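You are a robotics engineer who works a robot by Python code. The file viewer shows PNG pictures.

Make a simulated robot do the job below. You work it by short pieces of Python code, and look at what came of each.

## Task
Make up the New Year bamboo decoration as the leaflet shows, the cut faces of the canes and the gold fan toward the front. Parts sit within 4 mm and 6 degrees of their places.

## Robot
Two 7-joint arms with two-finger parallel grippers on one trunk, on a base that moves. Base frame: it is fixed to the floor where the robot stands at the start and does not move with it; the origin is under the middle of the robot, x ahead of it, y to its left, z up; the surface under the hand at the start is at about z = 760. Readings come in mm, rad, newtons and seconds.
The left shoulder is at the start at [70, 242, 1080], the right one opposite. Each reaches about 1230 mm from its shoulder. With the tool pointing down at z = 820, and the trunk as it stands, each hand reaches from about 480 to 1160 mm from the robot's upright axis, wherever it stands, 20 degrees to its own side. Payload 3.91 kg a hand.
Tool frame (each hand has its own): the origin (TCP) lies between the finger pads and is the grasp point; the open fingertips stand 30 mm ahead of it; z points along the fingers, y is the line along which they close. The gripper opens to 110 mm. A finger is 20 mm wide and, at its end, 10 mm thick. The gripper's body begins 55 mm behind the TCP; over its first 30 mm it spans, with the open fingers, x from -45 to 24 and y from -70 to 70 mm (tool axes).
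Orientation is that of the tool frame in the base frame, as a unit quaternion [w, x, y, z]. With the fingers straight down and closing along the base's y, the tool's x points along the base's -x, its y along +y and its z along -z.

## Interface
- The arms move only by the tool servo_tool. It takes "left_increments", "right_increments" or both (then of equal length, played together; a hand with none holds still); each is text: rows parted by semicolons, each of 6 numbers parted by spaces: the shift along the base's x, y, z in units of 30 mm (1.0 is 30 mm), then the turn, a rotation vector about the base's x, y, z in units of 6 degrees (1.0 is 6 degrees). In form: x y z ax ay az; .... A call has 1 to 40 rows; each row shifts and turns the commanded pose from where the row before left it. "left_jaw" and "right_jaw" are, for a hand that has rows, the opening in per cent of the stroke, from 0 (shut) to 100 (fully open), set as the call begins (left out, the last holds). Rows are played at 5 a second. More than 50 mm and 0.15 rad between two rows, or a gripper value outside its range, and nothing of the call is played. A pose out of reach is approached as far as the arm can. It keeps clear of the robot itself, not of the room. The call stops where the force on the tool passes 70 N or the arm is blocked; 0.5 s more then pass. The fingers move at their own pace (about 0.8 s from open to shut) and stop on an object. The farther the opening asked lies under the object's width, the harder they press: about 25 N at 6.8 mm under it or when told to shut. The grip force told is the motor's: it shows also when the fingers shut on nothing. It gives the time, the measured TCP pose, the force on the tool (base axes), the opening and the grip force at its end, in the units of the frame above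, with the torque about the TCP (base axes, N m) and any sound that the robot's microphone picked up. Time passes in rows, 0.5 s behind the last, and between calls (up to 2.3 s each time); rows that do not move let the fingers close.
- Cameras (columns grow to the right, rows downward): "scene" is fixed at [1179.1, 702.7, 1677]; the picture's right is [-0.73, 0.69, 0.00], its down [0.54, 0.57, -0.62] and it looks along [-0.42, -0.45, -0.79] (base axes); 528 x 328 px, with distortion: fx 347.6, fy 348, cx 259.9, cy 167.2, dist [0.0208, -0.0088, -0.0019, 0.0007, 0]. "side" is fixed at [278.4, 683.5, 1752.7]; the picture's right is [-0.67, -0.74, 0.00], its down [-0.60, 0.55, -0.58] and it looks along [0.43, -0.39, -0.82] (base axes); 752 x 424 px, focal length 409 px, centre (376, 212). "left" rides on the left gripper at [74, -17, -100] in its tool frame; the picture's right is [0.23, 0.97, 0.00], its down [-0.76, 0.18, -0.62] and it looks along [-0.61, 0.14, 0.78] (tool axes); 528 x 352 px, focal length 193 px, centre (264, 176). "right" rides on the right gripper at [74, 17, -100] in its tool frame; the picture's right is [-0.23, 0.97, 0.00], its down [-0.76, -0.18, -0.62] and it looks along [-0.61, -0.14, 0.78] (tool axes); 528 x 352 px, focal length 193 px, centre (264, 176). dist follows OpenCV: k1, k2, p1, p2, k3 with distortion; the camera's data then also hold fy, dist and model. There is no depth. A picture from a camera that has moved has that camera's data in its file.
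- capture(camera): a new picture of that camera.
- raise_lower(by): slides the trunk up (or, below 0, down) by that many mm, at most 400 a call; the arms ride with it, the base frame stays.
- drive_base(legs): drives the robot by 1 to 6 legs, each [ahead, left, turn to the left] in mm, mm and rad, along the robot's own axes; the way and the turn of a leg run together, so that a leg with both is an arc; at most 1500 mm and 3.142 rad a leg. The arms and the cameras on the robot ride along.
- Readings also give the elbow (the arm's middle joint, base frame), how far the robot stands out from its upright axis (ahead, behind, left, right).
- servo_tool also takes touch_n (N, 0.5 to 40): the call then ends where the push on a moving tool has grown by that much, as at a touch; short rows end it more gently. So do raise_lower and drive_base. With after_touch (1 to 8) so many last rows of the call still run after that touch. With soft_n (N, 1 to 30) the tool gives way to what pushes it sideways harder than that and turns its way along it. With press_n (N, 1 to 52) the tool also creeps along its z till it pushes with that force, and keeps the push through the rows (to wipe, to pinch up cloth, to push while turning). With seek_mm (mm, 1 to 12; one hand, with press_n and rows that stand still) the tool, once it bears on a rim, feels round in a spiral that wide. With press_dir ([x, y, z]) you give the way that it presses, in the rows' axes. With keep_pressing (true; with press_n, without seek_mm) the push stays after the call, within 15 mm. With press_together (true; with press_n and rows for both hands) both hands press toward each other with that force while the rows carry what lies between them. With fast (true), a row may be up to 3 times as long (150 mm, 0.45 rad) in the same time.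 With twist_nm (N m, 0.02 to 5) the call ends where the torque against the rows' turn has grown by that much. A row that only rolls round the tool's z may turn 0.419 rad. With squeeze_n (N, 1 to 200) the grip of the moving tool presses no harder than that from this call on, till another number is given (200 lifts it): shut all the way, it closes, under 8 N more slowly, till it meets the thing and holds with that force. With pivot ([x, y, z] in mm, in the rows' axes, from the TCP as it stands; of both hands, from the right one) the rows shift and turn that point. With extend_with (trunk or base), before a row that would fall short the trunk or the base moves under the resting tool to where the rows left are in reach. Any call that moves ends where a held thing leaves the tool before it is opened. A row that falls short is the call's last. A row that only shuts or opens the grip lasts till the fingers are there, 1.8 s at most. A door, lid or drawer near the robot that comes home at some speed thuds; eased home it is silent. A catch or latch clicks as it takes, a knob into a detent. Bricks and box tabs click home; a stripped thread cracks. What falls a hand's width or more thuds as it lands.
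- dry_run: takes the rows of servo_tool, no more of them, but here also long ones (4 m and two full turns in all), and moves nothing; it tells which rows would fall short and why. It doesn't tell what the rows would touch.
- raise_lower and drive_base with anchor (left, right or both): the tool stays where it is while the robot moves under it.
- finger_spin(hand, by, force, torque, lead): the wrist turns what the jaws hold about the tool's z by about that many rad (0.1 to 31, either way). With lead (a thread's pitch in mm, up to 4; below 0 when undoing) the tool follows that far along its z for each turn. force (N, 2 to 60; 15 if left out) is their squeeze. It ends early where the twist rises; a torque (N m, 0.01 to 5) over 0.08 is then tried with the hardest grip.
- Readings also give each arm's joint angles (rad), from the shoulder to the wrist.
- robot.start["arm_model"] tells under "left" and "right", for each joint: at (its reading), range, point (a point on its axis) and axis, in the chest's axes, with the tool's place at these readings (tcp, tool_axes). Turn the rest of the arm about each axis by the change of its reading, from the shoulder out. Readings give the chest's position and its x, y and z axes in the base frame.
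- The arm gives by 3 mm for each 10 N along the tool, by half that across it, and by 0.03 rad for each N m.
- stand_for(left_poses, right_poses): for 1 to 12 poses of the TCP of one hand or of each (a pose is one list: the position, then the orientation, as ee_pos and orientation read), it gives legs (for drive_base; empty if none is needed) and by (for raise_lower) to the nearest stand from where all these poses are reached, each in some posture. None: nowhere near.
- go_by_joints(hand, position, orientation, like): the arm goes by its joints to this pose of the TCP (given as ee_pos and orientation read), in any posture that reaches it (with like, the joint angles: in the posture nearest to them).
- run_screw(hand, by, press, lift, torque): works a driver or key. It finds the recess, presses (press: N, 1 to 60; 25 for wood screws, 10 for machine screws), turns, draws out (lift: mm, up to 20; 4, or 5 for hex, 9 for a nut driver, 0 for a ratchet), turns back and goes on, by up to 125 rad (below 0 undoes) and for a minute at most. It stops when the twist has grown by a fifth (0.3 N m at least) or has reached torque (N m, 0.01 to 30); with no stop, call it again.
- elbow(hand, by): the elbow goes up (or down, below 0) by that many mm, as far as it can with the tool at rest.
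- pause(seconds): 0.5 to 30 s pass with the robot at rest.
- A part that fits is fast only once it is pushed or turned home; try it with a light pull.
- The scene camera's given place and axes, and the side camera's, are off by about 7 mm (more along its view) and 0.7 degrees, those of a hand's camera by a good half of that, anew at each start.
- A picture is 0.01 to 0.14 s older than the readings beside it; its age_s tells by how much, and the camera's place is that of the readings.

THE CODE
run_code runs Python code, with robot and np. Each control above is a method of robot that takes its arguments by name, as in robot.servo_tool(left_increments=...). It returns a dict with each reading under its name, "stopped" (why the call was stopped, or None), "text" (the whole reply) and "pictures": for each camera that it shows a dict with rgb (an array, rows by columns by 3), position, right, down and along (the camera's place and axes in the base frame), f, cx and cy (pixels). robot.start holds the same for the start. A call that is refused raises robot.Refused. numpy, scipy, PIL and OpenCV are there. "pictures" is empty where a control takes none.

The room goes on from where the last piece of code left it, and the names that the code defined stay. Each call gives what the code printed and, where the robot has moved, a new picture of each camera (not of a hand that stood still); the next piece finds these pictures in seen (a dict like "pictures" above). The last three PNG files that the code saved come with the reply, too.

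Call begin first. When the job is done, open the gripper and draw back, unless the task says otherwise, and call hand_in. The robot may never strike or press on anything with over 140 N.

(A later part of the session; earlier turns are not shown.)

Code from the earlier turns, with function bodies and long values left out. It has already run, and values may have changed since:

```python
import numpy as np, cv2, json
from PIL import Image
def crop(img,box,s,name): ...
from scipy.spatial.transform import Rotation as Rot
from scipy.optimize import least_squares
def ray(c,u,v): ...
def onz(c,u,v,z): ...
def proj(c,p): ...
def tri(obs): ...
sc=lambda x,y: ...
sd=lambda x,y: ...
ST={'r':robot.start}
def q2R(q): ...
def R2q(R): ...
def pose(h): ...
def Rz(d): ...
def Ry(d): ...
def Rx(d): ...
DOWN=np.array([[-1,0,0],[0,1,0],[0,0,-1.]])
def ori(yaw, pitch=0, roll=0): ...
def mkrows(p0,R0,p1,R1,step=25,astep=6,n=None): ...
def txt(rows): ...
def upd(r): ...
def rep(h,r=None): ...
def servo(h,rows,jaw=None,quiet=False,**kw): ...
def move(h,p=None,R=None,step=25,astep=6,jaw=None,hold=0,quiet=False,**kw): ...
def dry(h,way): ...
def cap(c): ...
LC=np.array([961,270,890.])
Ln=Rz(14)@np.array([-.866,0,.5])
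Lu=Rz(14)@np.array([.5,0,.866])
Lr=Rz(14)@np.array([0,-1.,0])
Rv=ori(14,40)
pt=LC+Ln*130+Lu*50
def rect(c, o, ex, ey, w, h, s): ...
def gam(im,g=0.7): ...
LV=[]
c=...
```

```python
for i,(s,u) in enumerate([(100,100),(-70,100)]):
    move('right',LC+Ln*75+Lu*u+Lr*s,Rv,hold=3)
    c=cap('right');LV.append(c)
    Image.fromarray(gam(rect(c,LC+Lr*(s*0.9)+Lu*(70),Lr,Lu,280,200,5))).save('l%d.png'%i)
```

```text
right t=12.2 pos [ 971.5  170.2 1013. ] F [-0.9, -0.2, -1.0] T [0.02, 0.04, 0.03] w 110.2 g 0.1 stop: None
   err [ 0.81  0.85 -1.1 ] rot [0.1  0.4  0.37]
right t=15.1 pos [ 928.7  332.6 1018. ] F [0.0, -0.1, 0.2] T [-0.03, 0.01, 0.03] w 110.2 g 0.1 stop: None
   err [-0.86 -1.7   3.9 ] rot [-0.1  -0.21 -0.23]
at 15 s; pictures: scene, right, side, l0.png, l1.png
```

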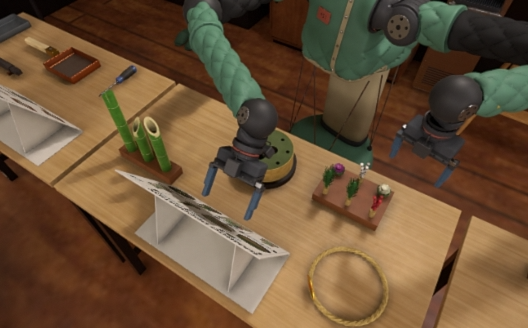

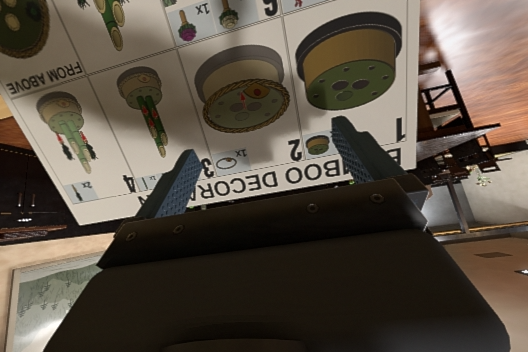

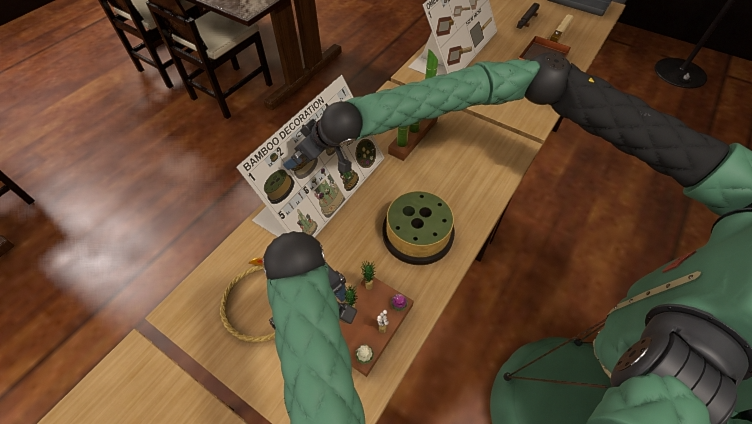

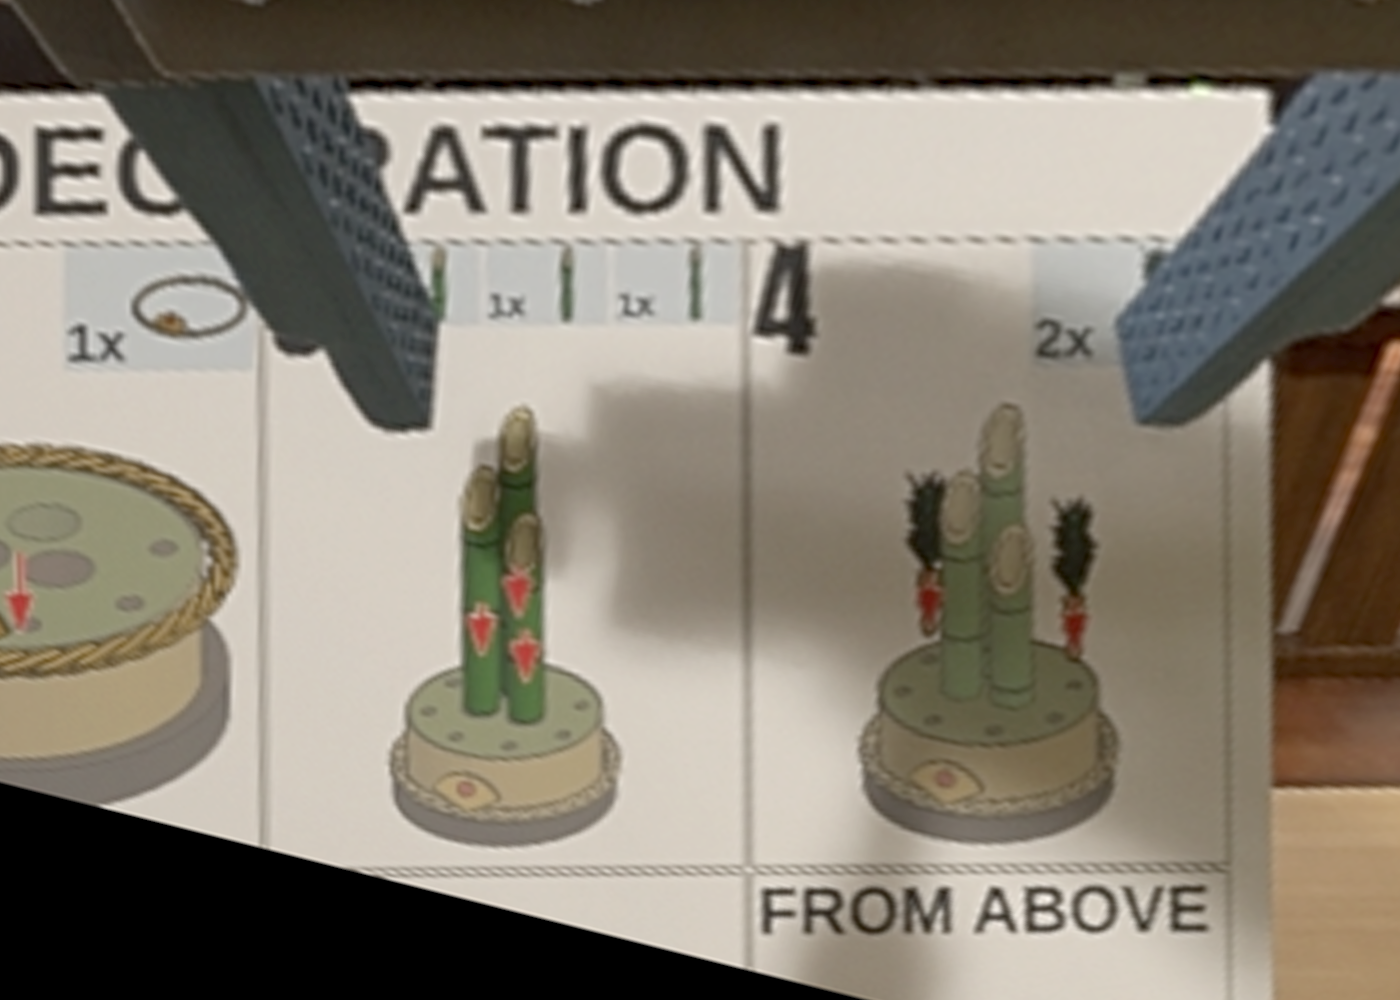

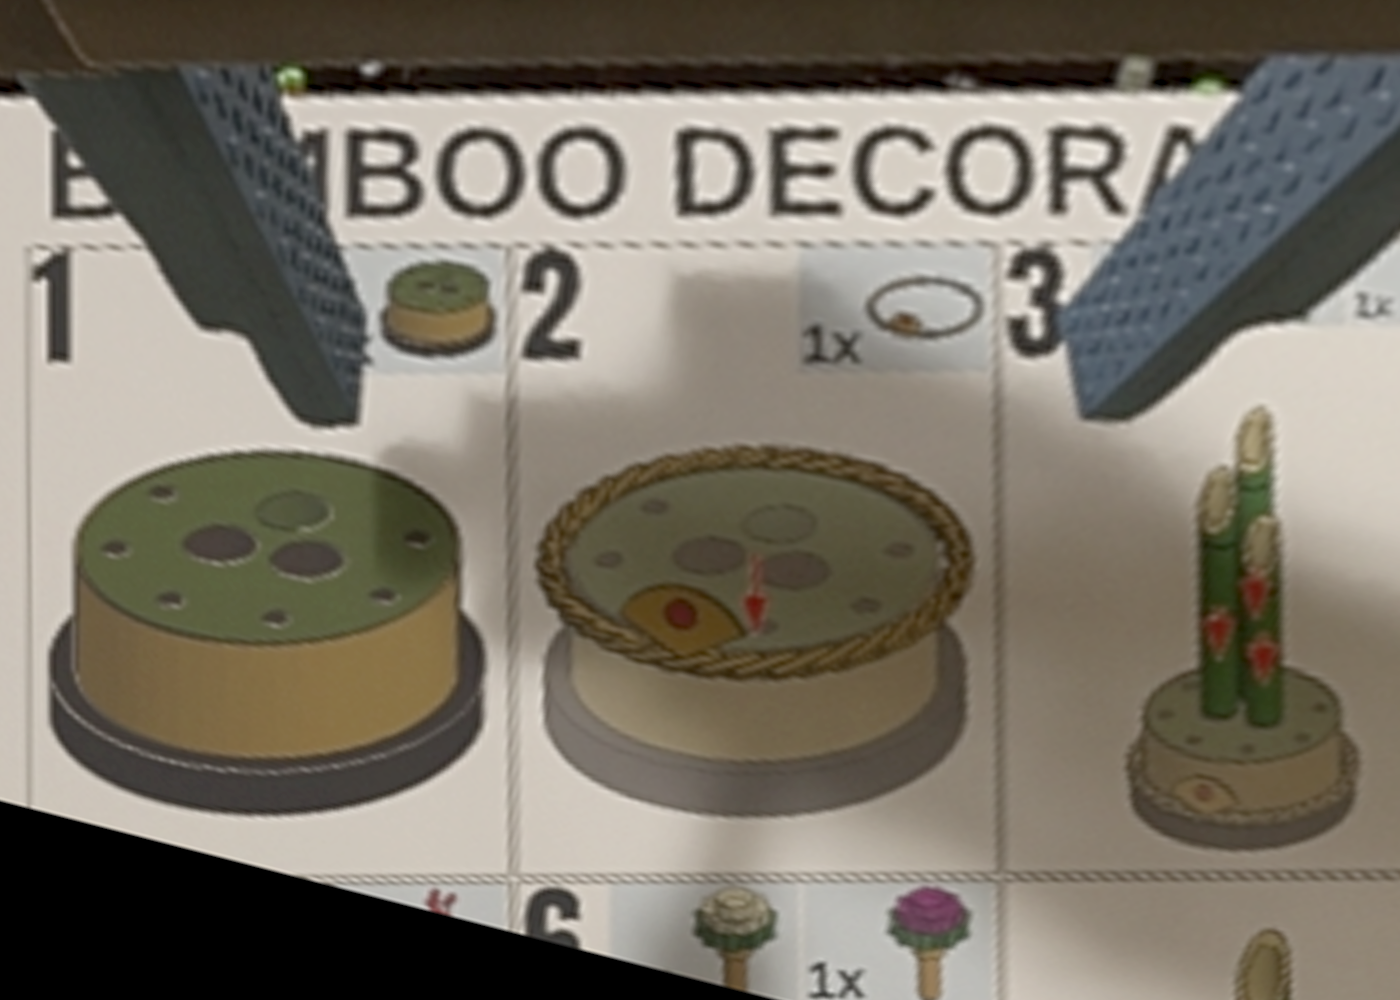

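```python
PC=np.array([668,180,845.])
VR=[]
def snap(h):
    r=upd(robot.pause(seconds=0.5))
    c=cap(h);c['tp'],c['tR']=pose(h);c['h']=h
    return c
move('right',[760,220,1020],ori(14,15),quiet=True)
for yaw,pit,z,off in [(14,0,930,10),(50,0,950,10),(-40,0,930,10),(-100,0,940,10),(-160,0,940,10),(-90,-20,930,-30),(-20,-22,925,-30),(0,20,930,70)]:
    p=PC+Rz(yaw)@np.array([off,0,0]);p[2]=z
    r=move('right',p,ori(yaw,pit),hold=2)
    VR.append(snap('right'))
    print(ST['r']['right_ee_pos'],ST['r']['right_joint angles'],ST['r']['right_elbow'])
def sheet(cs,name,cols=3,s=1):
    ims=[c['rgb'] if isinstance(c,dict) else c for c in cs]
    while len(ims)%cols: ims.append(np.zeros_like(ims[0]))
    im=np.vstack([np.hstack(ims[i:i+cols]) for i in range(0,len(ims),cols)])
    im=Image.fromarray(im)
    if s!=1: im=im.resize((int(im.width*s),int(im.height*s)),Image.BICUBIC)
    im.save(name)
sheet(VR,'a.png')
```

```text
right t=19.2 pos [677.6 181.1 931.1] F [0.4, 0.1, -0.4] T [-0.01, 0.01, -0.02] w 110.2 g 0.0 stop: None
   err [-0.1  -1.32  1.1 ] rot [-0.11 -0.01 -0.11]
[677.7, 181.0, 931.2] [1.614, 0.213, -1.532, 1.733, -1.531, 1.607, -1.864] [607.4, -319.7, 1107.6]
right t=21.5 pos [674.6 187.2 949.4] F [0.6, 0.3, 0.5] T [-0.01, 0.02, 0.01] w 110.2 g 0.1 stop: None
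   err [ 0.17 -0.46 -0.6 ] rot [0.27 0.51 0.31]
[674.6, 187.2, 949.4] [1.618, 0.201, -1.503, 1.723, -1.513, 1.634, -2.492] [607.8, -308.2, 1108.3]
right t=25.8 pos [674.8 172.6 931.4] F [0.2, -0.5, -0.4] T [0.01, 0.0, 0.03] w 110.2 g 0.1 stop: None
   err [-0.86 -0.97  1.4 ] rot [-0.61  0.34  0.23]
[674.8, 172.5, 931.4] [1.649, 0.225, -1.553, 1.74, -1.494, 1.595, -0.932] [604.8, -326.7, 1113.8]
right t=29.0 pos [667.5 171.2 937.9] F [-0.1, -0.9, 0.3] T [-0.01, -0.03, 0.0] w 110.2 g 0.1 stop: None
   err [ 1.24  1.05 -2.1 ] rot [ 0.22 -0.26 -0.14]
[667.6, 171.2, 937.8] [1.674, 0.236, -1.564, 1.77, -1.48, 1.573, 0.138] [603.7, -329.9, 1127.7]
right t=32.2 pos [658.2 176.2 940.6] F [-0.7, 0.9, 0.4] T [-0.03, 0.01, -0.04] w 110.2 g 0.0 stop: None
   err [-0.4  -0.38  0.6 ] rot [-0.42  0.39 -0.08]
[658.2, 176.2, 940.6] [1.714, 0.223, -1.602, 1.772, -1.435, 1.546, 1.197] [598.3, -326.3, 1145.5]
right t=36.1 pos [667.9 209.3 929.6] F [-0.9, 0.4, 1.7] T [-0.02, 0.02, -0.02] w 110.2 g 0.0 stop: None
   err [-0.1 -0.7 -0.4] rot [0.11 0.23 0.12]
[667.8, 209.3, 929.6] [1.574, 0.279, -1.494, 1.803, -1.536, 1.292, -0.049] [597.3, -355.8, 1076.6]
right t=39.8 pos [641.  190.4 925.2] F [1.0, 0.3, 0.7] T [-0.01, 0.0, 0.01] w 110.2 g 0.1 stop: None
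   err [1.19 0.14 0.2 ] rot [-0.    0.14 -0.07]
[640.9, 190.4, 925.2] [1.522, 0.223, -1.428, 1.684, -1.236, 1.606, -1.304] [606.3, -326.9, 1042.7]
right t=42.6 pos [737.8 180.8 928.6] F [0.0, -0.2, -0.3] T [0.03, -0.01, -0.01] w 110.2 g 0.0 stop: None
   err [-0.2  0.8 -1.4] rot [0.   0.19 0.  ]
[737.6, 180.9, 928.5] [1.676, 0.215, -1.607, 1.742, -1.824, 1.52, -1.604] [605.2, -324.0, 1128.3]
at 43 s; pictures: scene, right, side, a.png
```

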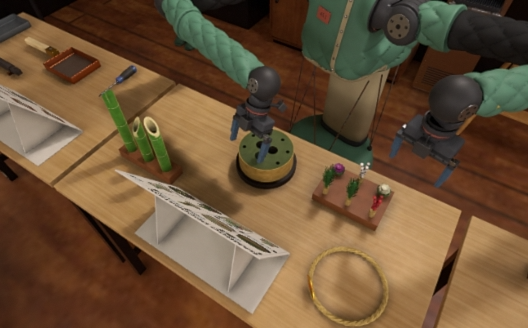

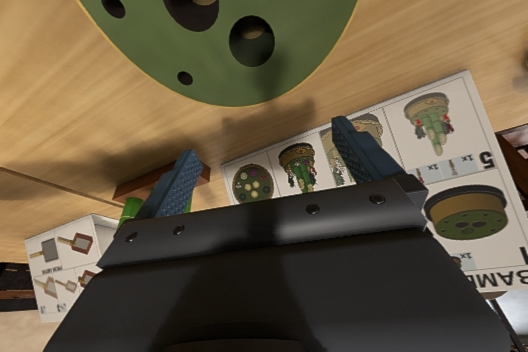

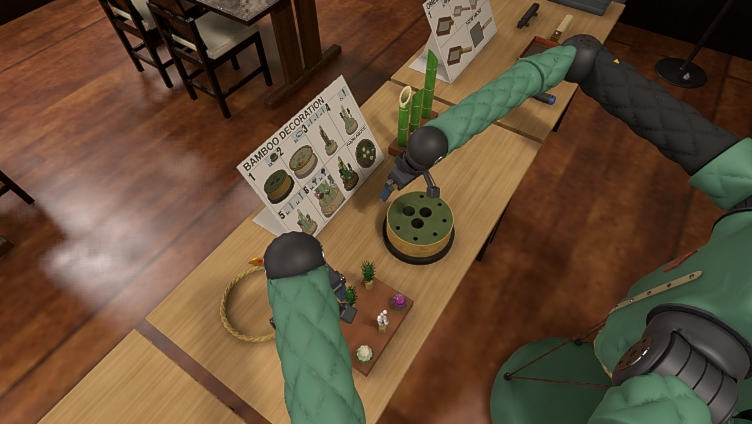

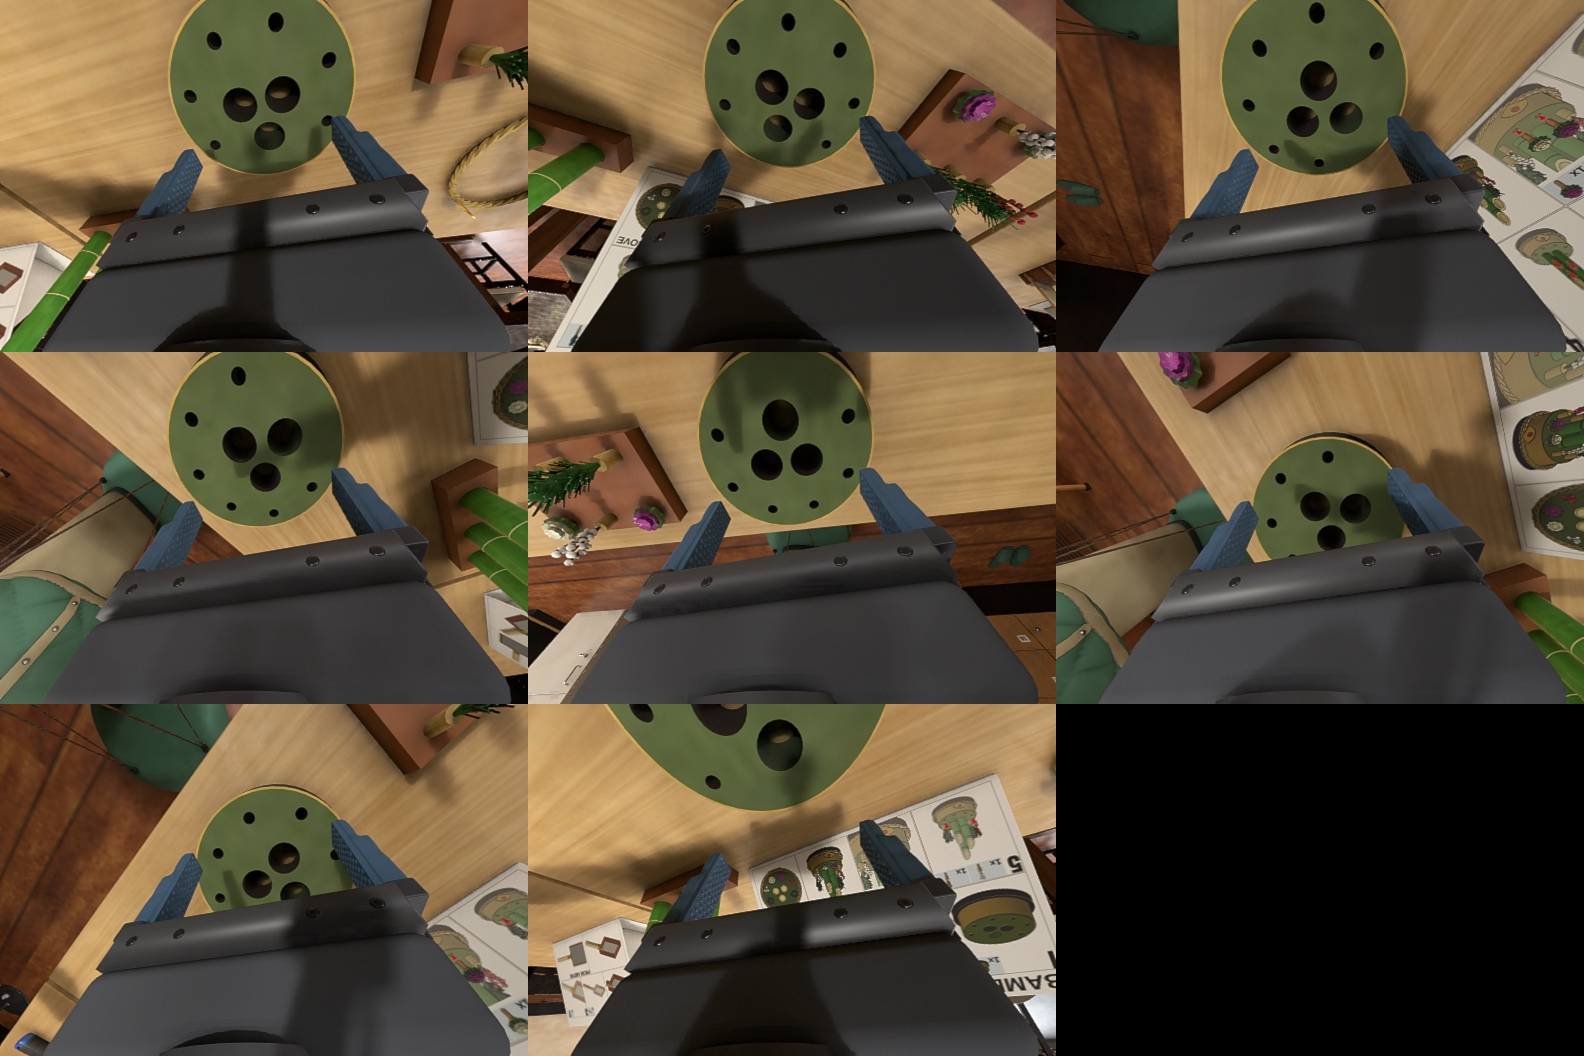

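```python
from scipy import ndimage as ndi
EX=np.array([0,-1.,0]);EY=np.array([1.,0,0]) # top view: up = +x, right = -y
def top(c,ctr,w=220,s=3,h=None): return rect(c,ctr,EX,EY,w,h or w,s)
sheet([top(c,PC,220,2.2) for c in VR],'a.png',cols=4)
for c in VR[:2]:
    print(c['tR'].T@(c['position']-c['tp']), c['tR'].T@c['right'], c['tR'].T@c['along'])
```

```text
[  75.01   16.5  -100.41] [-0.23  0.97 -0.  ] [-0.61 -0.14  0.78]
[ 72.15  18.83 -99.07] [-0.23  0.97  0.  ] [-0.61 -0.14  0.78]
at 43 s; pictures: a.png
```

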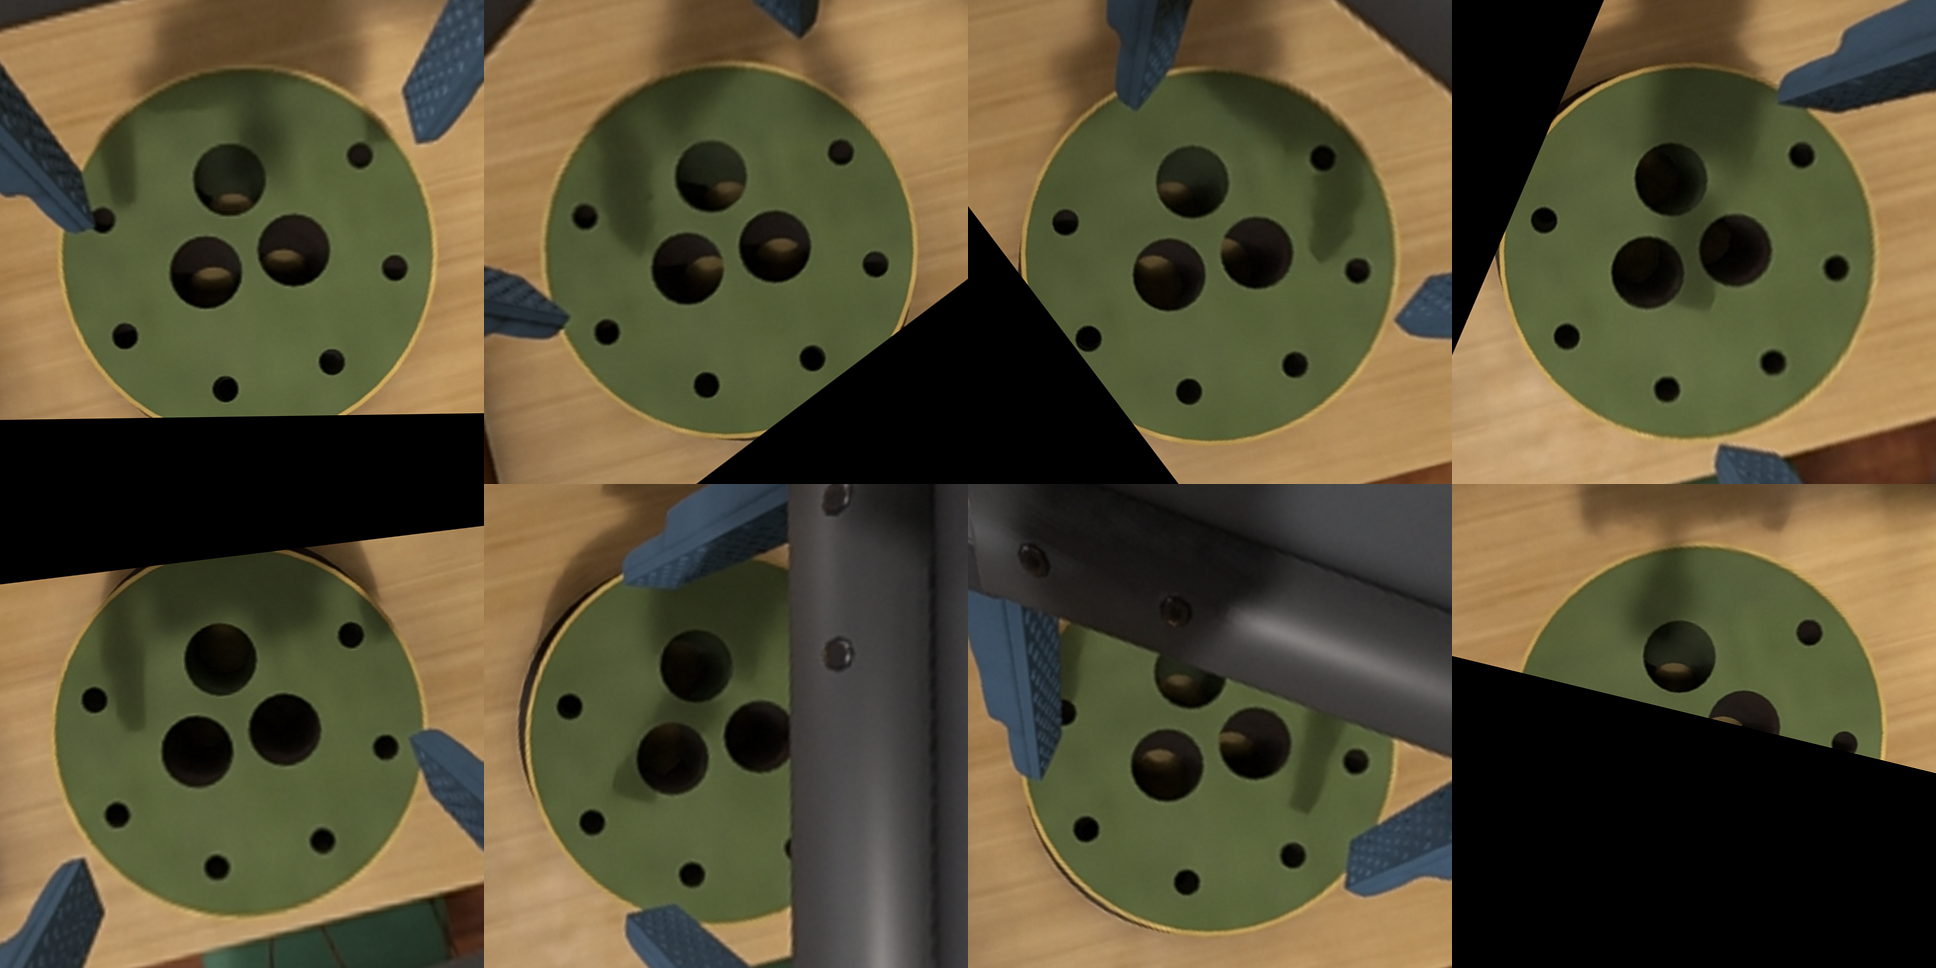

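```python
np.set_printoptions(precision=3)
def camR(c): return np.stack([c['right'],c['down'],c['along']],1)
for c in VR:
    Rm=c['tR'].T@camR(c)
    print(c['tR'].T@(c['position']-c['tp']), Rot.from_matrix(Rm).as_rotvec(degrees=True), c['age_s'])
for i in range(3):
    r=robot.capture(camera='right');print(r.keys() if i==0 else '',r['text'] if i==0 else '');print(r['pictures']['right']['position'],r['pictures']['right']['along'],r.get('right_ee_pos'))
    r=upd(robot.pause(seconds=0.5));print(r['right_ee_pos'],r['right_orientation'],r['chest position'],r['robot x, y, heading'])
```

```text
[  75.009   16.496 -100.415] [-27.56  -34.676  98.665] 0.022
[ 72.145  18.825 -99.073] [-27.186 -34.613  98.678] 0.048
[  73.057   17.346 -100.475] [-27.525 -34.284  98.798] 0.033
[  73.327   16.611 -102.3  ] [-27.418 -34.547  98.717] 0.047
[ 72.522  18.015 -99.67 ] [-27.53  -34.484  98.68 ] 0.027
[  74.221   16.525 -100.574] [-27.51  -34.521  98.699] 0.027
[ 74.164  16.628 -99.722] [-27.347 -34.633  98.694] 0.042
[  72.997   16.9   -101.867] [-27.285 -34.386  98.84 ] 0.021
dict_keys(['stopped', 'text', 'taken', 'pictures']) taken
[634.4 197.8 999.6] [ 0.835 -0.141 -0.533] None
[737.6, 180.9, 928.5] [0.172, 0.0, 0.985, 0.0] [8.5, 5.8, 1071.1] [-0.0, -0.9, 0.006]
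 
[634.4 197.8 999.6] [ 0.834 -0.141 -0.533] None
[737.6, 180.9, 928.5] [0.172, 0.0, 0.985, 0.0] [8.5, 5.8, 1071.1] [-0.0, -0.9, 0.006]
 
[634.4 197.8 999.6] [ 0.834 -0.141 -0.533] None
[737.6, 180.9, 928.5] [0.172, 0.0, 0.985, 0.0] [8.5, 5.8, 1071.1] [-0.0, -0.9, 0.006]
at 45 s; pictures: scene, side
```

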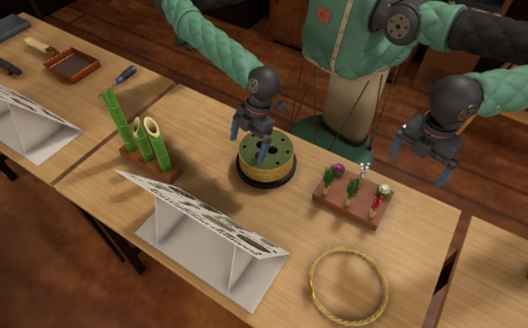

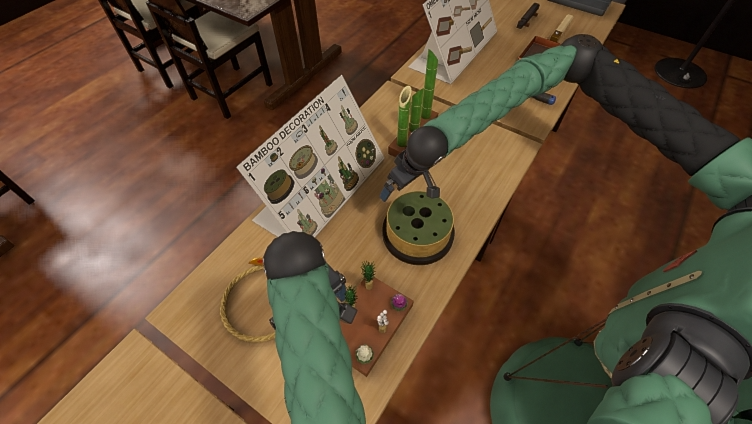

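```python
H0={'T':(695.7,186.7),'S':(662.5,156.3),'M':(652.5,196.3),'pineR':(706,126),'plum':(654,110),'wcab':(611,139),'pcab':(599,187),'berry':(623,233),'pineL':(677,243)}
def samp(c,pts,img=None):
    uv=proj(c,pts.reshape(-1,3)).astype(np.float32).reshape(pts.shape[:-1]+(2,))
    im=c['rgb'].astype(np.float32) if img is None else img
    return cv2.remap(im,uv[...,0],uv[...,1],cv2.INTER_LINEAR,borderValue=(np.nan,)*3)
def fitc(xy,r0=None):
    c0=xy.mean(0)
    f=lambda q:np.hypot(xy[:,0]-q[0],xy[:,1]-q[1])-q[2]
    s=least_squares(f,[c0[0],c0[1],np.hypot(*(xy-c0).T).mean()],loss='soft_l1',f_scale=0.25)
    return s.x,np.abs(f(s.x))
def findhole(c,xy,r,z,srch=(4,2)):
    xy=np.array(xy,float)
    for sr in srch:
        th=np.linspace(0,2*np.pi,48,endpoint=False);rr=np.arange(max(r-sr-1,0.5),r+sr+1,0.1)
        pts=np.stack([xy[0]+np.outer(np.cos(th),rr),xy[1]+np.outer(np.sin(th),rr),np.full((48,len(rr)),z)],-1)
        v=samp(c,pts)
        if np.isnan(v).any(): return None
        g=v[...,1]
        out=v[:,-3:].mean(1); good=(out[:,1]>out[:,0]*1.02)&(out[:,1]>out[:,2]*1.25)
        d=ndi.gaussian_filter1d(g,4,axis=1,order=1,mode='nearest')
        k=d.argmax(1);e=np.stack([xy[0]+np.cos(th)*rr[k],xy[1]+np.sin(th)*rr[k]],1)
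        if good.sum()<30: return None
        q,res=fitc(e[good]);xy=q[:2]
    return q,np.median(res),good.sum()
def holes_in(c,H,z):
    o={}
    for k,xy in H.items():
        f=findhole(c,xy[:2],16.2 if k in 'TSM' else 5.8,z)
        if f is None: continue
        q,res,n=f
        if res<0.3 and n>=40 and abs(q[2]-(16.2 if k in 'TSM' else 5.8))<0.8: o[k]=(proj(c,[q[0],q[1],z]),q)
    return o
for c in VR:
    c['holes']=holes_in(c,H0,845.)
    print({k:np.round(v[1],1).tolist() for k,v in c['holes'].items()})
```

```text
{'T': [696.3, 185.7, 16.4], 'S': [664.2, 156.4, 16.3], 'M': [654.2, 196.4, 16.4], 'pineR': [707.2, 126.4, 5.8], 'plum': [656.2, 110.5, 5.8], 'wcab': [613.4, 139.1, 5.8], 'berry': [625.2, 233.1, 5.8]}
{'T': [697.9, 186.7, 16.2], 'S': [665.9, 157.7, 16.3], 'M': [655.9, 197.5, 16.3], 'pineR': [708.7, 127.7, 5.8], 'plum': [657.8, 112.0, 5.8], 'pcab': [602.9, 188.8, 5.8], 'berry': [627.0, 234.1, 5.7], 'pineL': [679.4, 244.1, 5.6]}
{'T': [695.3, 188.0, 16.4], 'S': [663.0, 158.7, 16.4], 'M': [653.0, 198.5, 16.4], 'pineR': [706.0, 128.8, 5.7], 'plum': [654.9, 112.8, 5.7], 'wcab': [612.1, 141.3, 5.7], 'pcab': [599.9, 189.5, 5.8], 'pineL': [676.9, 245.6, 5.9]}
{'T': [696.4, 190.4, 16.5], 'S': [664.2, 161.1, 16.4], 'M': [654.0, 201.0, 16.4], 'pineR': [707.4, 131.0, 5.7], 'plum': [656.0, 115.3, 5.7], 'wcab': [613.1, 144.0, 5.6], 'pcab': [600.9, 192.2, 5.7], 'berry': [624.9, 237.8, 5.8], 'pineL': [677.8, 248.1, 5.9]}
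{'T': [698.2, 189.8, 16.3], 'S': [666.2, 160.4, 16.3], 'M': [656.2, 200.3, 16.2], 'pineR': [709.3, 130.4, 5.8], 'plum': [658.2, 114.6, 5.7], 'wcab': [615.7, 143.3, 5.6], 'pcab': [603.6, 191.3, 5.6], 'berry': [627.4, 236.7, 5.6], 'pineL': [679.7, 247.0, 5.8]}
{'T': [695.2, 193.5, 16.4], 'M': [653.1, 204.2, 16.3], 'berry': [623.8, 240.1, 5.7]}
{'S': [660.0, 159.5, 16.4], 'M': [650.1, 199.4, 16.4], 'plum': [651.8, 113.6, 5.7], 'wcab': [609.1, 142.2, 5.7], 'pcab': [596.9, 190.5, 5.8], 'berry': [621.0, 236.3, 5.8]}
{'pineR': [710.4, 127.5, 5.8]}
at 45 s; pictures: none, as the robot has not moved
```

```python
keys=list(H0)
def mount0(h):
    s=1 if h=='right' else -1
    t=np.array([74,17*s,-100.])
    return t
# nominal mount from average of given data
def nomM(V):
    t=np.mean([c['tR'].T@(c['position']-c['tp']) for c in V],0)
    R=Rot.from_matrix([c['tR'].T@camR(c) for c in V]).mean().as_matrix()
    return t,R
def mkcam(c,pos,R):
    d=dict(c);d['position']=pos;d['right'],d['down'],d['along']=R[:,0],R[:,1],R[:,2];return d
def toolpose_from(c,w,N):
    # w=1: from camera data, w=0: from TCP reading
    t,R=N
    Rc=camR(c)@R.T; pc=c['position']-Rc@t
    Rm=Rot.from_matrix([Rc,c['tR']]).mean([w+1e-9,1-w+1e-9]).as_matrix()
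    return w*pc+(1-w)*c['tp'],Rm
def bundle(V,N,w,sp=0.6,sr=0.1,verbose=True):
    n=len(V)
    TP=[toolpose_from(c,w,N) for c in V]
    def cams(x):
        t=N[0]+x[:3];R=Rot.from_rotvec(x[3:6],degrees=True).as_matrix()@N[1]
        o=[]
        for i,c in enumerate(V):
            e=x[27+6*i:33+6*i];p,Rt=TP[i];Rt=Rot.from_rotvec(e[3:],degrees=True).as_matrix()@Rt
            d=mkcam(c,p+e[:3]+Rt@t,Rt@R);d['cx']=c['cx']+x[25];d['cy']=c['cy']+x[26];o.append(d)
        return o
    def f(x):
        res=[]
        for c,d in zip(V,cams(x)):
            for k,(uv,q) in c['holes'].items():
                i=keys.index(k);res+=list((proj(d,[x[6+2*i],x[7+2*i],x[24]])-uv)/0.15)
        e=x[27:].reshape(n,6)
        return np.r_[res,(e[:,:3]/sp).ravel(),(e[:,3:]/sr).ravel(),x[:3]/3,x[3:6]/0.4,(x[25:27]+.5)/0.1]
    x0=np.r_[np.zeros(6),np.array([H0[k] for k in keys]).ravel(),845,-.5,-.5,np.zeros(6*n)]
    s=least_squares(f,x0);x=s.x
    cov=np.sqrt(np.diag(np.linalg.inv(s.jac.T@s.jac)))
    if verbose:
        print('w',w,'cost',2*s.cost,'n',len(s.fun)-len(x),'mount',x[:6],'+-',cov[:6],'z',x[24],cov[24],'xy sd',cov[6:8])
        print(x[27:].reshape(n,6))
    return x
NR=nomM(VR);print(NR)
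for w in (0,.5,1): x=bundle(VR,NR,w); print(x[6:24].reshape(9,2).mean(0))
```

```text
(array([  73.43 ,   17.168, -100.512]), array([[-0.227, -0.762, -0.607],
       [ 0.974, -0.177, -0.141],
       [-0.   , -0.623,  0.782]]))
w 0 cost 39.80337353389879 n 83 mount [ 1.562  2.713 -5.943  0.19  -0.272  0.019] +- [1.393 0.693 1.071 0.117 0.117 0.23 ] z 845.9221928024764 4.671924880426278 xy sd [0.704 0.323]
[[-0.354 -0.18  -0.145 -0.016 -0.004  0.002]
 [-0.163  0.525 -0.459 -0.023 -0.015  0.081]
 [ 0.921  0.838 -0.677  0.06  -0.04  -0.011]
 [-0.562  0.217  1.014 -0.009  0.031  0.021]
 [ 0.04  -0.053 -0.227  0.011 -0.003 -0.008]
 [ 0.292  0.013  0.769 -0.011 -0.02  -0.111]
 [ 0.094 -1.048 -0.283 -0.047 -0.004  0.025]
 [-0.268 -0.312  0.009 -0.013  0.011 -0.003]]
[656.321 178.382]
w 0.5 cost 28.344819810021622 n 83 mount [ 0.945  2.335 -6.854  0.193 -0.281 -0.012] +- [1.385 0.687 1.071 0.117 0.117 0.232] z 849.2010359010902 4.654495314484906 xy sd [0.701 0.322]
[[-0.114  0.312 -0.199  0.008 -0.006  0.004]
 [-0.342 -0.023  0.008 -0.035 -0.006  0.077]
 [ 0.501  0.45  -0.555  0.031 -0.022 -0.004]
 [-0.414 -0.033  0.101 -0.008  0.016  0.03 ]
 [ 0.012  0.352  0.026  0.032 -0.004 -0.024]
 [ 0.339 -0.172  0.729 -0.019 -0.021 -0.104]
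 [ 0.218 -0.77  -0.061 -0.037 -0.009  0.022]
 [-0.2   -0.117 -0.047 -0.003  0.007 -0.003]]
[656.21  178.273]
w 1 cost 33.89506418000806 n 83 mount [ 0.388  1.98  -7.761  0.196 -0.29  -0.04 ] +- [1.376 0.682 1.071 0.117 0.117 0.233] z 852.2749471474341 4.635579428717363 xy sd [0.699 0.321]
[[ 0.132  0.807 -0.256  0.03  -0.008  0.006]
 [-0.52  -0.586  0.489 -0.046  0.002  0.073]
 [ 0.078  0.07  -0.437  0.003 -0.005  0.002]
 [-0.268 -0.283 -0.811 -0.006  0.     0.039]
 [-0.021  0.757  0.286  0.052 -0.004 -0.04 ]
 [ 0.389 -0.359  0.682 -0.026 -0.022 -0.097]
 [ 0.342 -0.492  0.153 -0.029 -0.013  0.019]
 [-0.131  0.086 -0.105  0.006  0.003 -0.004]]
[656.083 178.163]
at 45 s; pictures: none, as the robot has not moved
```

```python
PC=np.array([667,179,846.])
for yaw,pit,z,off,jaw in [(14,0,1060,0,100),(-70,0,1080,0,70),(-70,0,895,10,100),(-150,0,895,10,100),(14,0,895,10,100),(14,-10,900,10,50),(-20,10,1000,80,0)]:
    p=PC+Rz(yaw)@np.array([off,0,0]);p[2]=z
    r=move('right',p,ori(yaw,pit),hold=3,jaw=jaw,quiet=True)
    c=snap('right');c['w']=ST['r']['right_width'];VR.append(c);rep('right')
    c['holes']=holes_in(c,H0,845.);print(list(c['holes']))
sheet(VR[8:],'a.png')
```

```text
right t=47.2 pos [ 668.   179.5 1061.7] F [0.7, -0.2, 1.1] T [-0.02, 0.0, 0.0] w 110.2 g 0.0 stop: None
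['T', 'S', 'M', 'pineR', 'plum', 'wcab', 'pcab', 'berry', 'pineL']
right t=51.4 pos [ 664.5  178.2 1079.4] F [0.0, 0.0, 0.4] T [-0.01, 0.0, -0.01] w 77.0 g 0.0 stop: None
['T', 'S', 'M', 'pineR', 'plum', 'wcab', 'pcab', 'berry', 'pineL']
right t=54.2 pos [669.8 170.8 894.8] F [-0.2, -0.3, -0.6] T [-0.04, 0.0, 0.01] w 110.0 g 0.1 stop: None
['T', 'S', 'M', 'pineR', 'plum', 'pcab', 'berry', 'pineL']
right t=58.4 pos [658.9 173.  895.5] F [0.0, 0.2, 0.4] T [0.0, 0.0, -0.03] w 110.0 g 0.0 stop: None
['T', 'S', 'M', 'pineL']
right t=65.2 pos [675.9 181.3 896.2] F [1.2, -0.2, 0.1] T [-0.02, -0.03, 0.0] w 110.0 g 0.0 stop: None
['T', 'S', 'M', 'plum', 'wcab', 'berry']
right t=67.0 pos [677.2 180.7 899.2] F [-0.2, -0.2, 0.9] T [0.02, -0.01, -0.01] w 55.4 g 0.0 stop: None
['T', 'S', 'M', 'plum', 'wcab', 'pcab', 'berry', 'pineL']
right t=69.8 pos [743.2 150.7 999.9] F [-0.2, 0.2, -0.4] T [-0.01, 0.01, -0.01] w 0.0 g 17.9 stop: None
['pineR', 'plum']
at 70 s; pictures: scene, right, side, a.png
```

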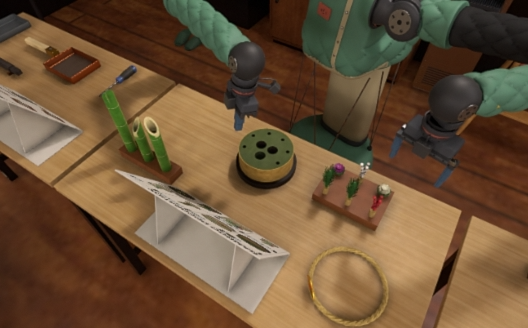

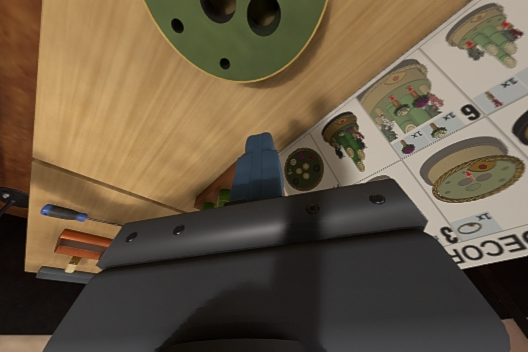

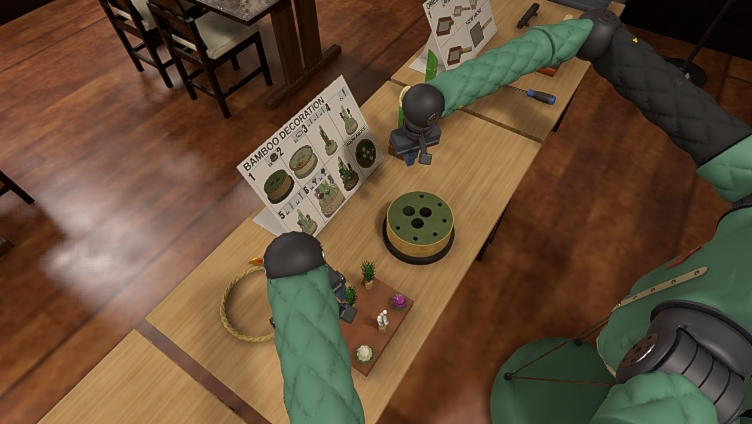

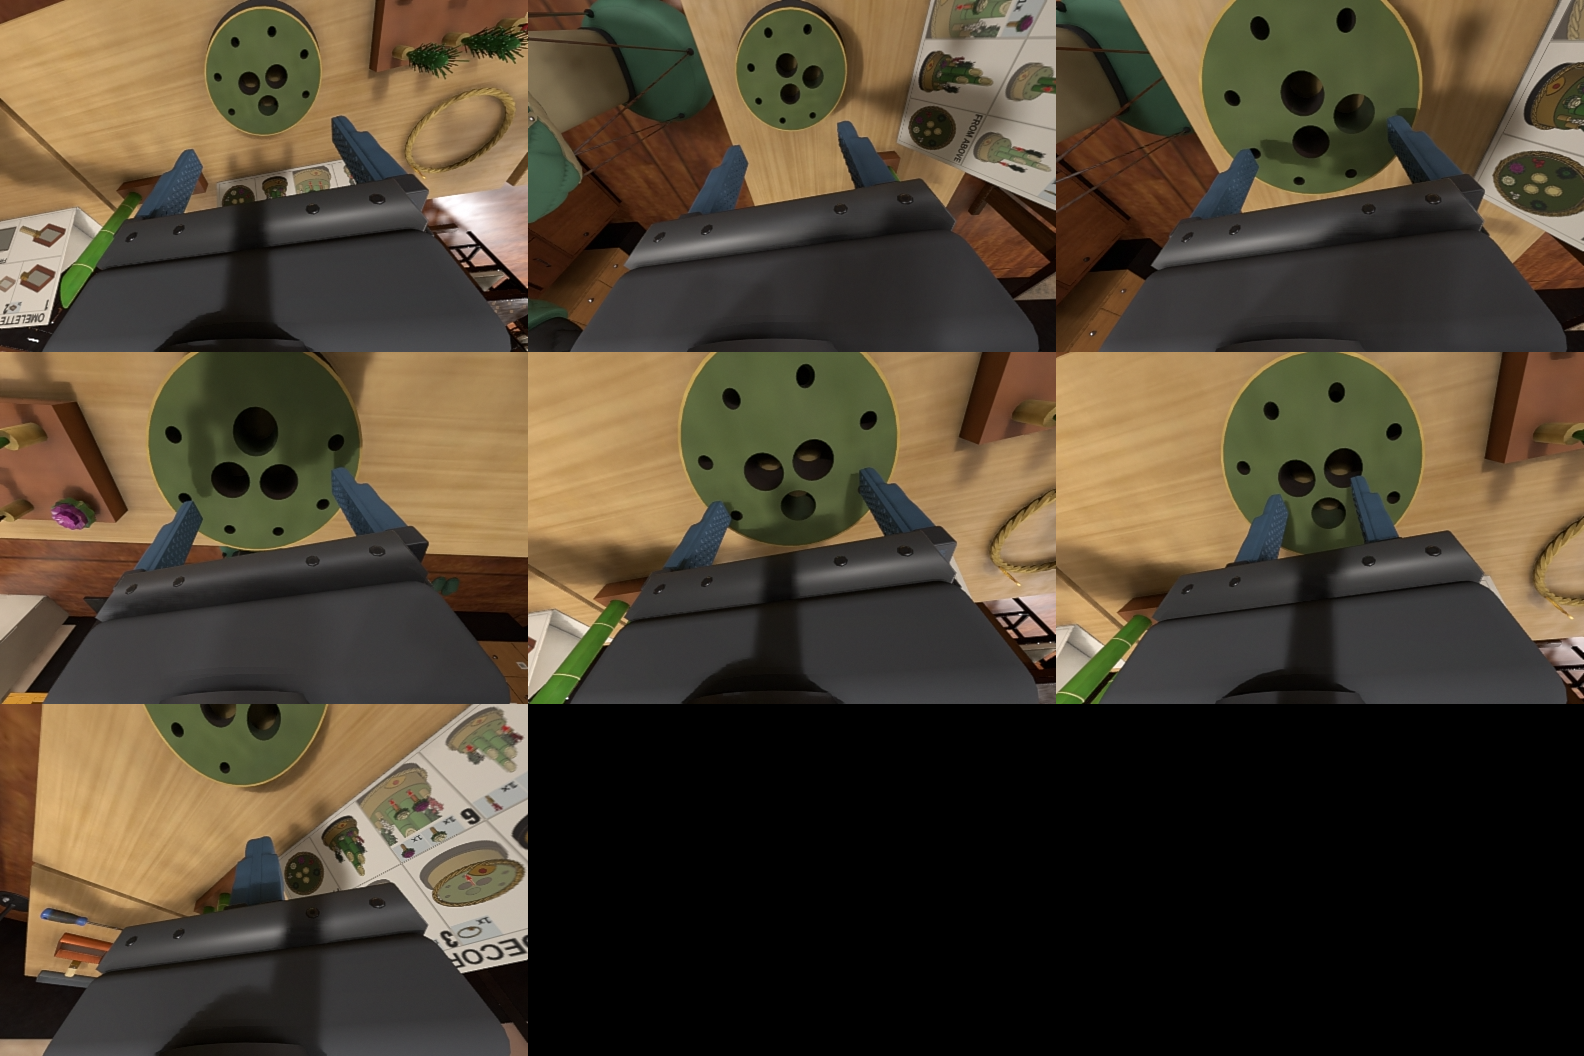

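```python
NR=nomM(VR);print(NR)
x=bundle(VR,NR,0.5,sp=0.45,sr=0.07)
NOM={'right':NR};MNT={'right':(NR[0]+x[:3],Rot.from_rotvec(x[3:6],degrees=True).as_matrix()@NR[1])}
H={k:np.r_[x[6+2*i:8+2*i],x[24]] for i,k in enumerate(keys)}
for k in H: print(k,H[k])
print(MNT)
def cal(c):
    h=c['h'];p,R=toolpose_from(c,0.5,NOM[h]);t,Rm=MNT[h]
    d=mkcam(c,p+R@t,R@Rm);d['cx']=c['cx']-.5;d['cy']=c['cy']-.5;d['p']=p;d['R']=R;return d
def toolcam(c):
    t,Rm=MNT[c['h']];d=mkcam(c,t,Rm);d['cx']=263.5;d['cy']=175.5;return d
def show(c,box,s,name=None,pts=(),lines=(),g=1,grid=0):
    x0,y0,x1,y1=box
    im=cv2.resize(gam(c['rgb'][y0:y1,x0:x1],g),None,fx=s,fy=s,interpolation=cv2.INTER_CUBIC)
    T=lambda uv:(np.atleast_2d(uv)-[x0,y0]+.5)*s-.5
    for p in pts:
        u=T(proj(c,p))[0];cv2.drawMarker(im,(int(round(u[0])),int(round(u[1]))),(255,0,0),cv2.MARKER_CROSS,10,1)
    for L in lines:
        u=T(proj(c,L));cv2.polylines(im,[np.round(u*16).astype(np.int32)],False,(255,0,255),1,cv2.LINE_AA,4)
    if name: Image.fromarray(im).save(name)
    return im
def fingerlines(w):
    L=[]
    for s in (1,-1):
        y=s*w/2
        L.append([[10,y,-40],[10,y,30],[-10,y,30],[-10,y,-40]]);L.append([[10,y,30],[10,y+s*10,30],[10,y+s*10,-40]])
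    return L
ims=[show(toolcam(c),(130,100,420,230),5,lines=fingerlines(w),g=.7) for c,w in [(VR[8],110),(VR[13],55.4),(VR[14],0)]]
Image.fromarray(np.vstack(ims)).save('a.png')
```

```text
(array([  73.272,   17.123, -100.748]), array([[-0.227, -0.762, -0.607],
       [ 0.974, -0.177, -0.141],
       [ 0.   , -0.623,  0.782]]))
w 0.5 cost 58.94871308877464 n 175 mount [ 2.47   3.136 -7.213  0.142 -0.22   0.264] +- [0.341 0.352 0.732 0.075 0.076 0.155] z 844.2747333912644 0.9487104961397422 xy sd [0.172 0.169]
[[-0.229  0.233 -0.271  0.007  0.     0.   ]
 [-0.31  -0.058  0.312 -0.02  -0.002  0.057]
 [ 0.35   0.482 -0.603  0.022 -0.016 -0.009]
 [-0.542  0.059  0.229 -0.005  0.028  0.014]
 [-0.076  0.51   0.17   0.029  0.009 -0.024]
 [ 0.487  0.046  0.436 -0.006 -0.024 -0.067]
 [ 0.12  -0.451 -0.257 -0.015 -0.004  0.008]
 [ 0.108 -0.24   0.164 -0.012 -0.002  0.005]
 [-0.498  0.191 -0.16   0.014  0.047  0.029]
 [ 0.313 -0.185  0.069 -0.021 -0.032 -0.009]
 [-0.215 -0.392  0.037 -0.01   0.008 -0.056]
 [ 0.044 -0.121  0.283  0.005 -0.003 -0.007]
 [-0.236 -0.592 -0.506 -0.027 -0.008  0.028]
 [ 0.599 -0.063  0.273 -0.026 -0.012  0.038]
 [ 0.083  0.58  -0.178  0.041 -0.011 -0.016]]
T [698.978 189.042 844.275]
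S [665.286 158.532 844.275]
M [654.957 200.275 844.275]
pineR [710.215 126.954 844.275]
plum [656.628 110.55  844.275]
wcab [612.001 140.647 844.275]
pcab [599.443 191.152 844.275]
berry [624.756 238.639 844.275]
pineL [679.895 249.229 844.275]
{'right': (array([  75.742,   20.258, -107.962]), array([[-0.231, -0.758, -0.609],
       [ 0.973, -0.179, -0.146],
       [ 0.002, -0.627,  0.779]]))}
at 70 s; pictures: a.png
```

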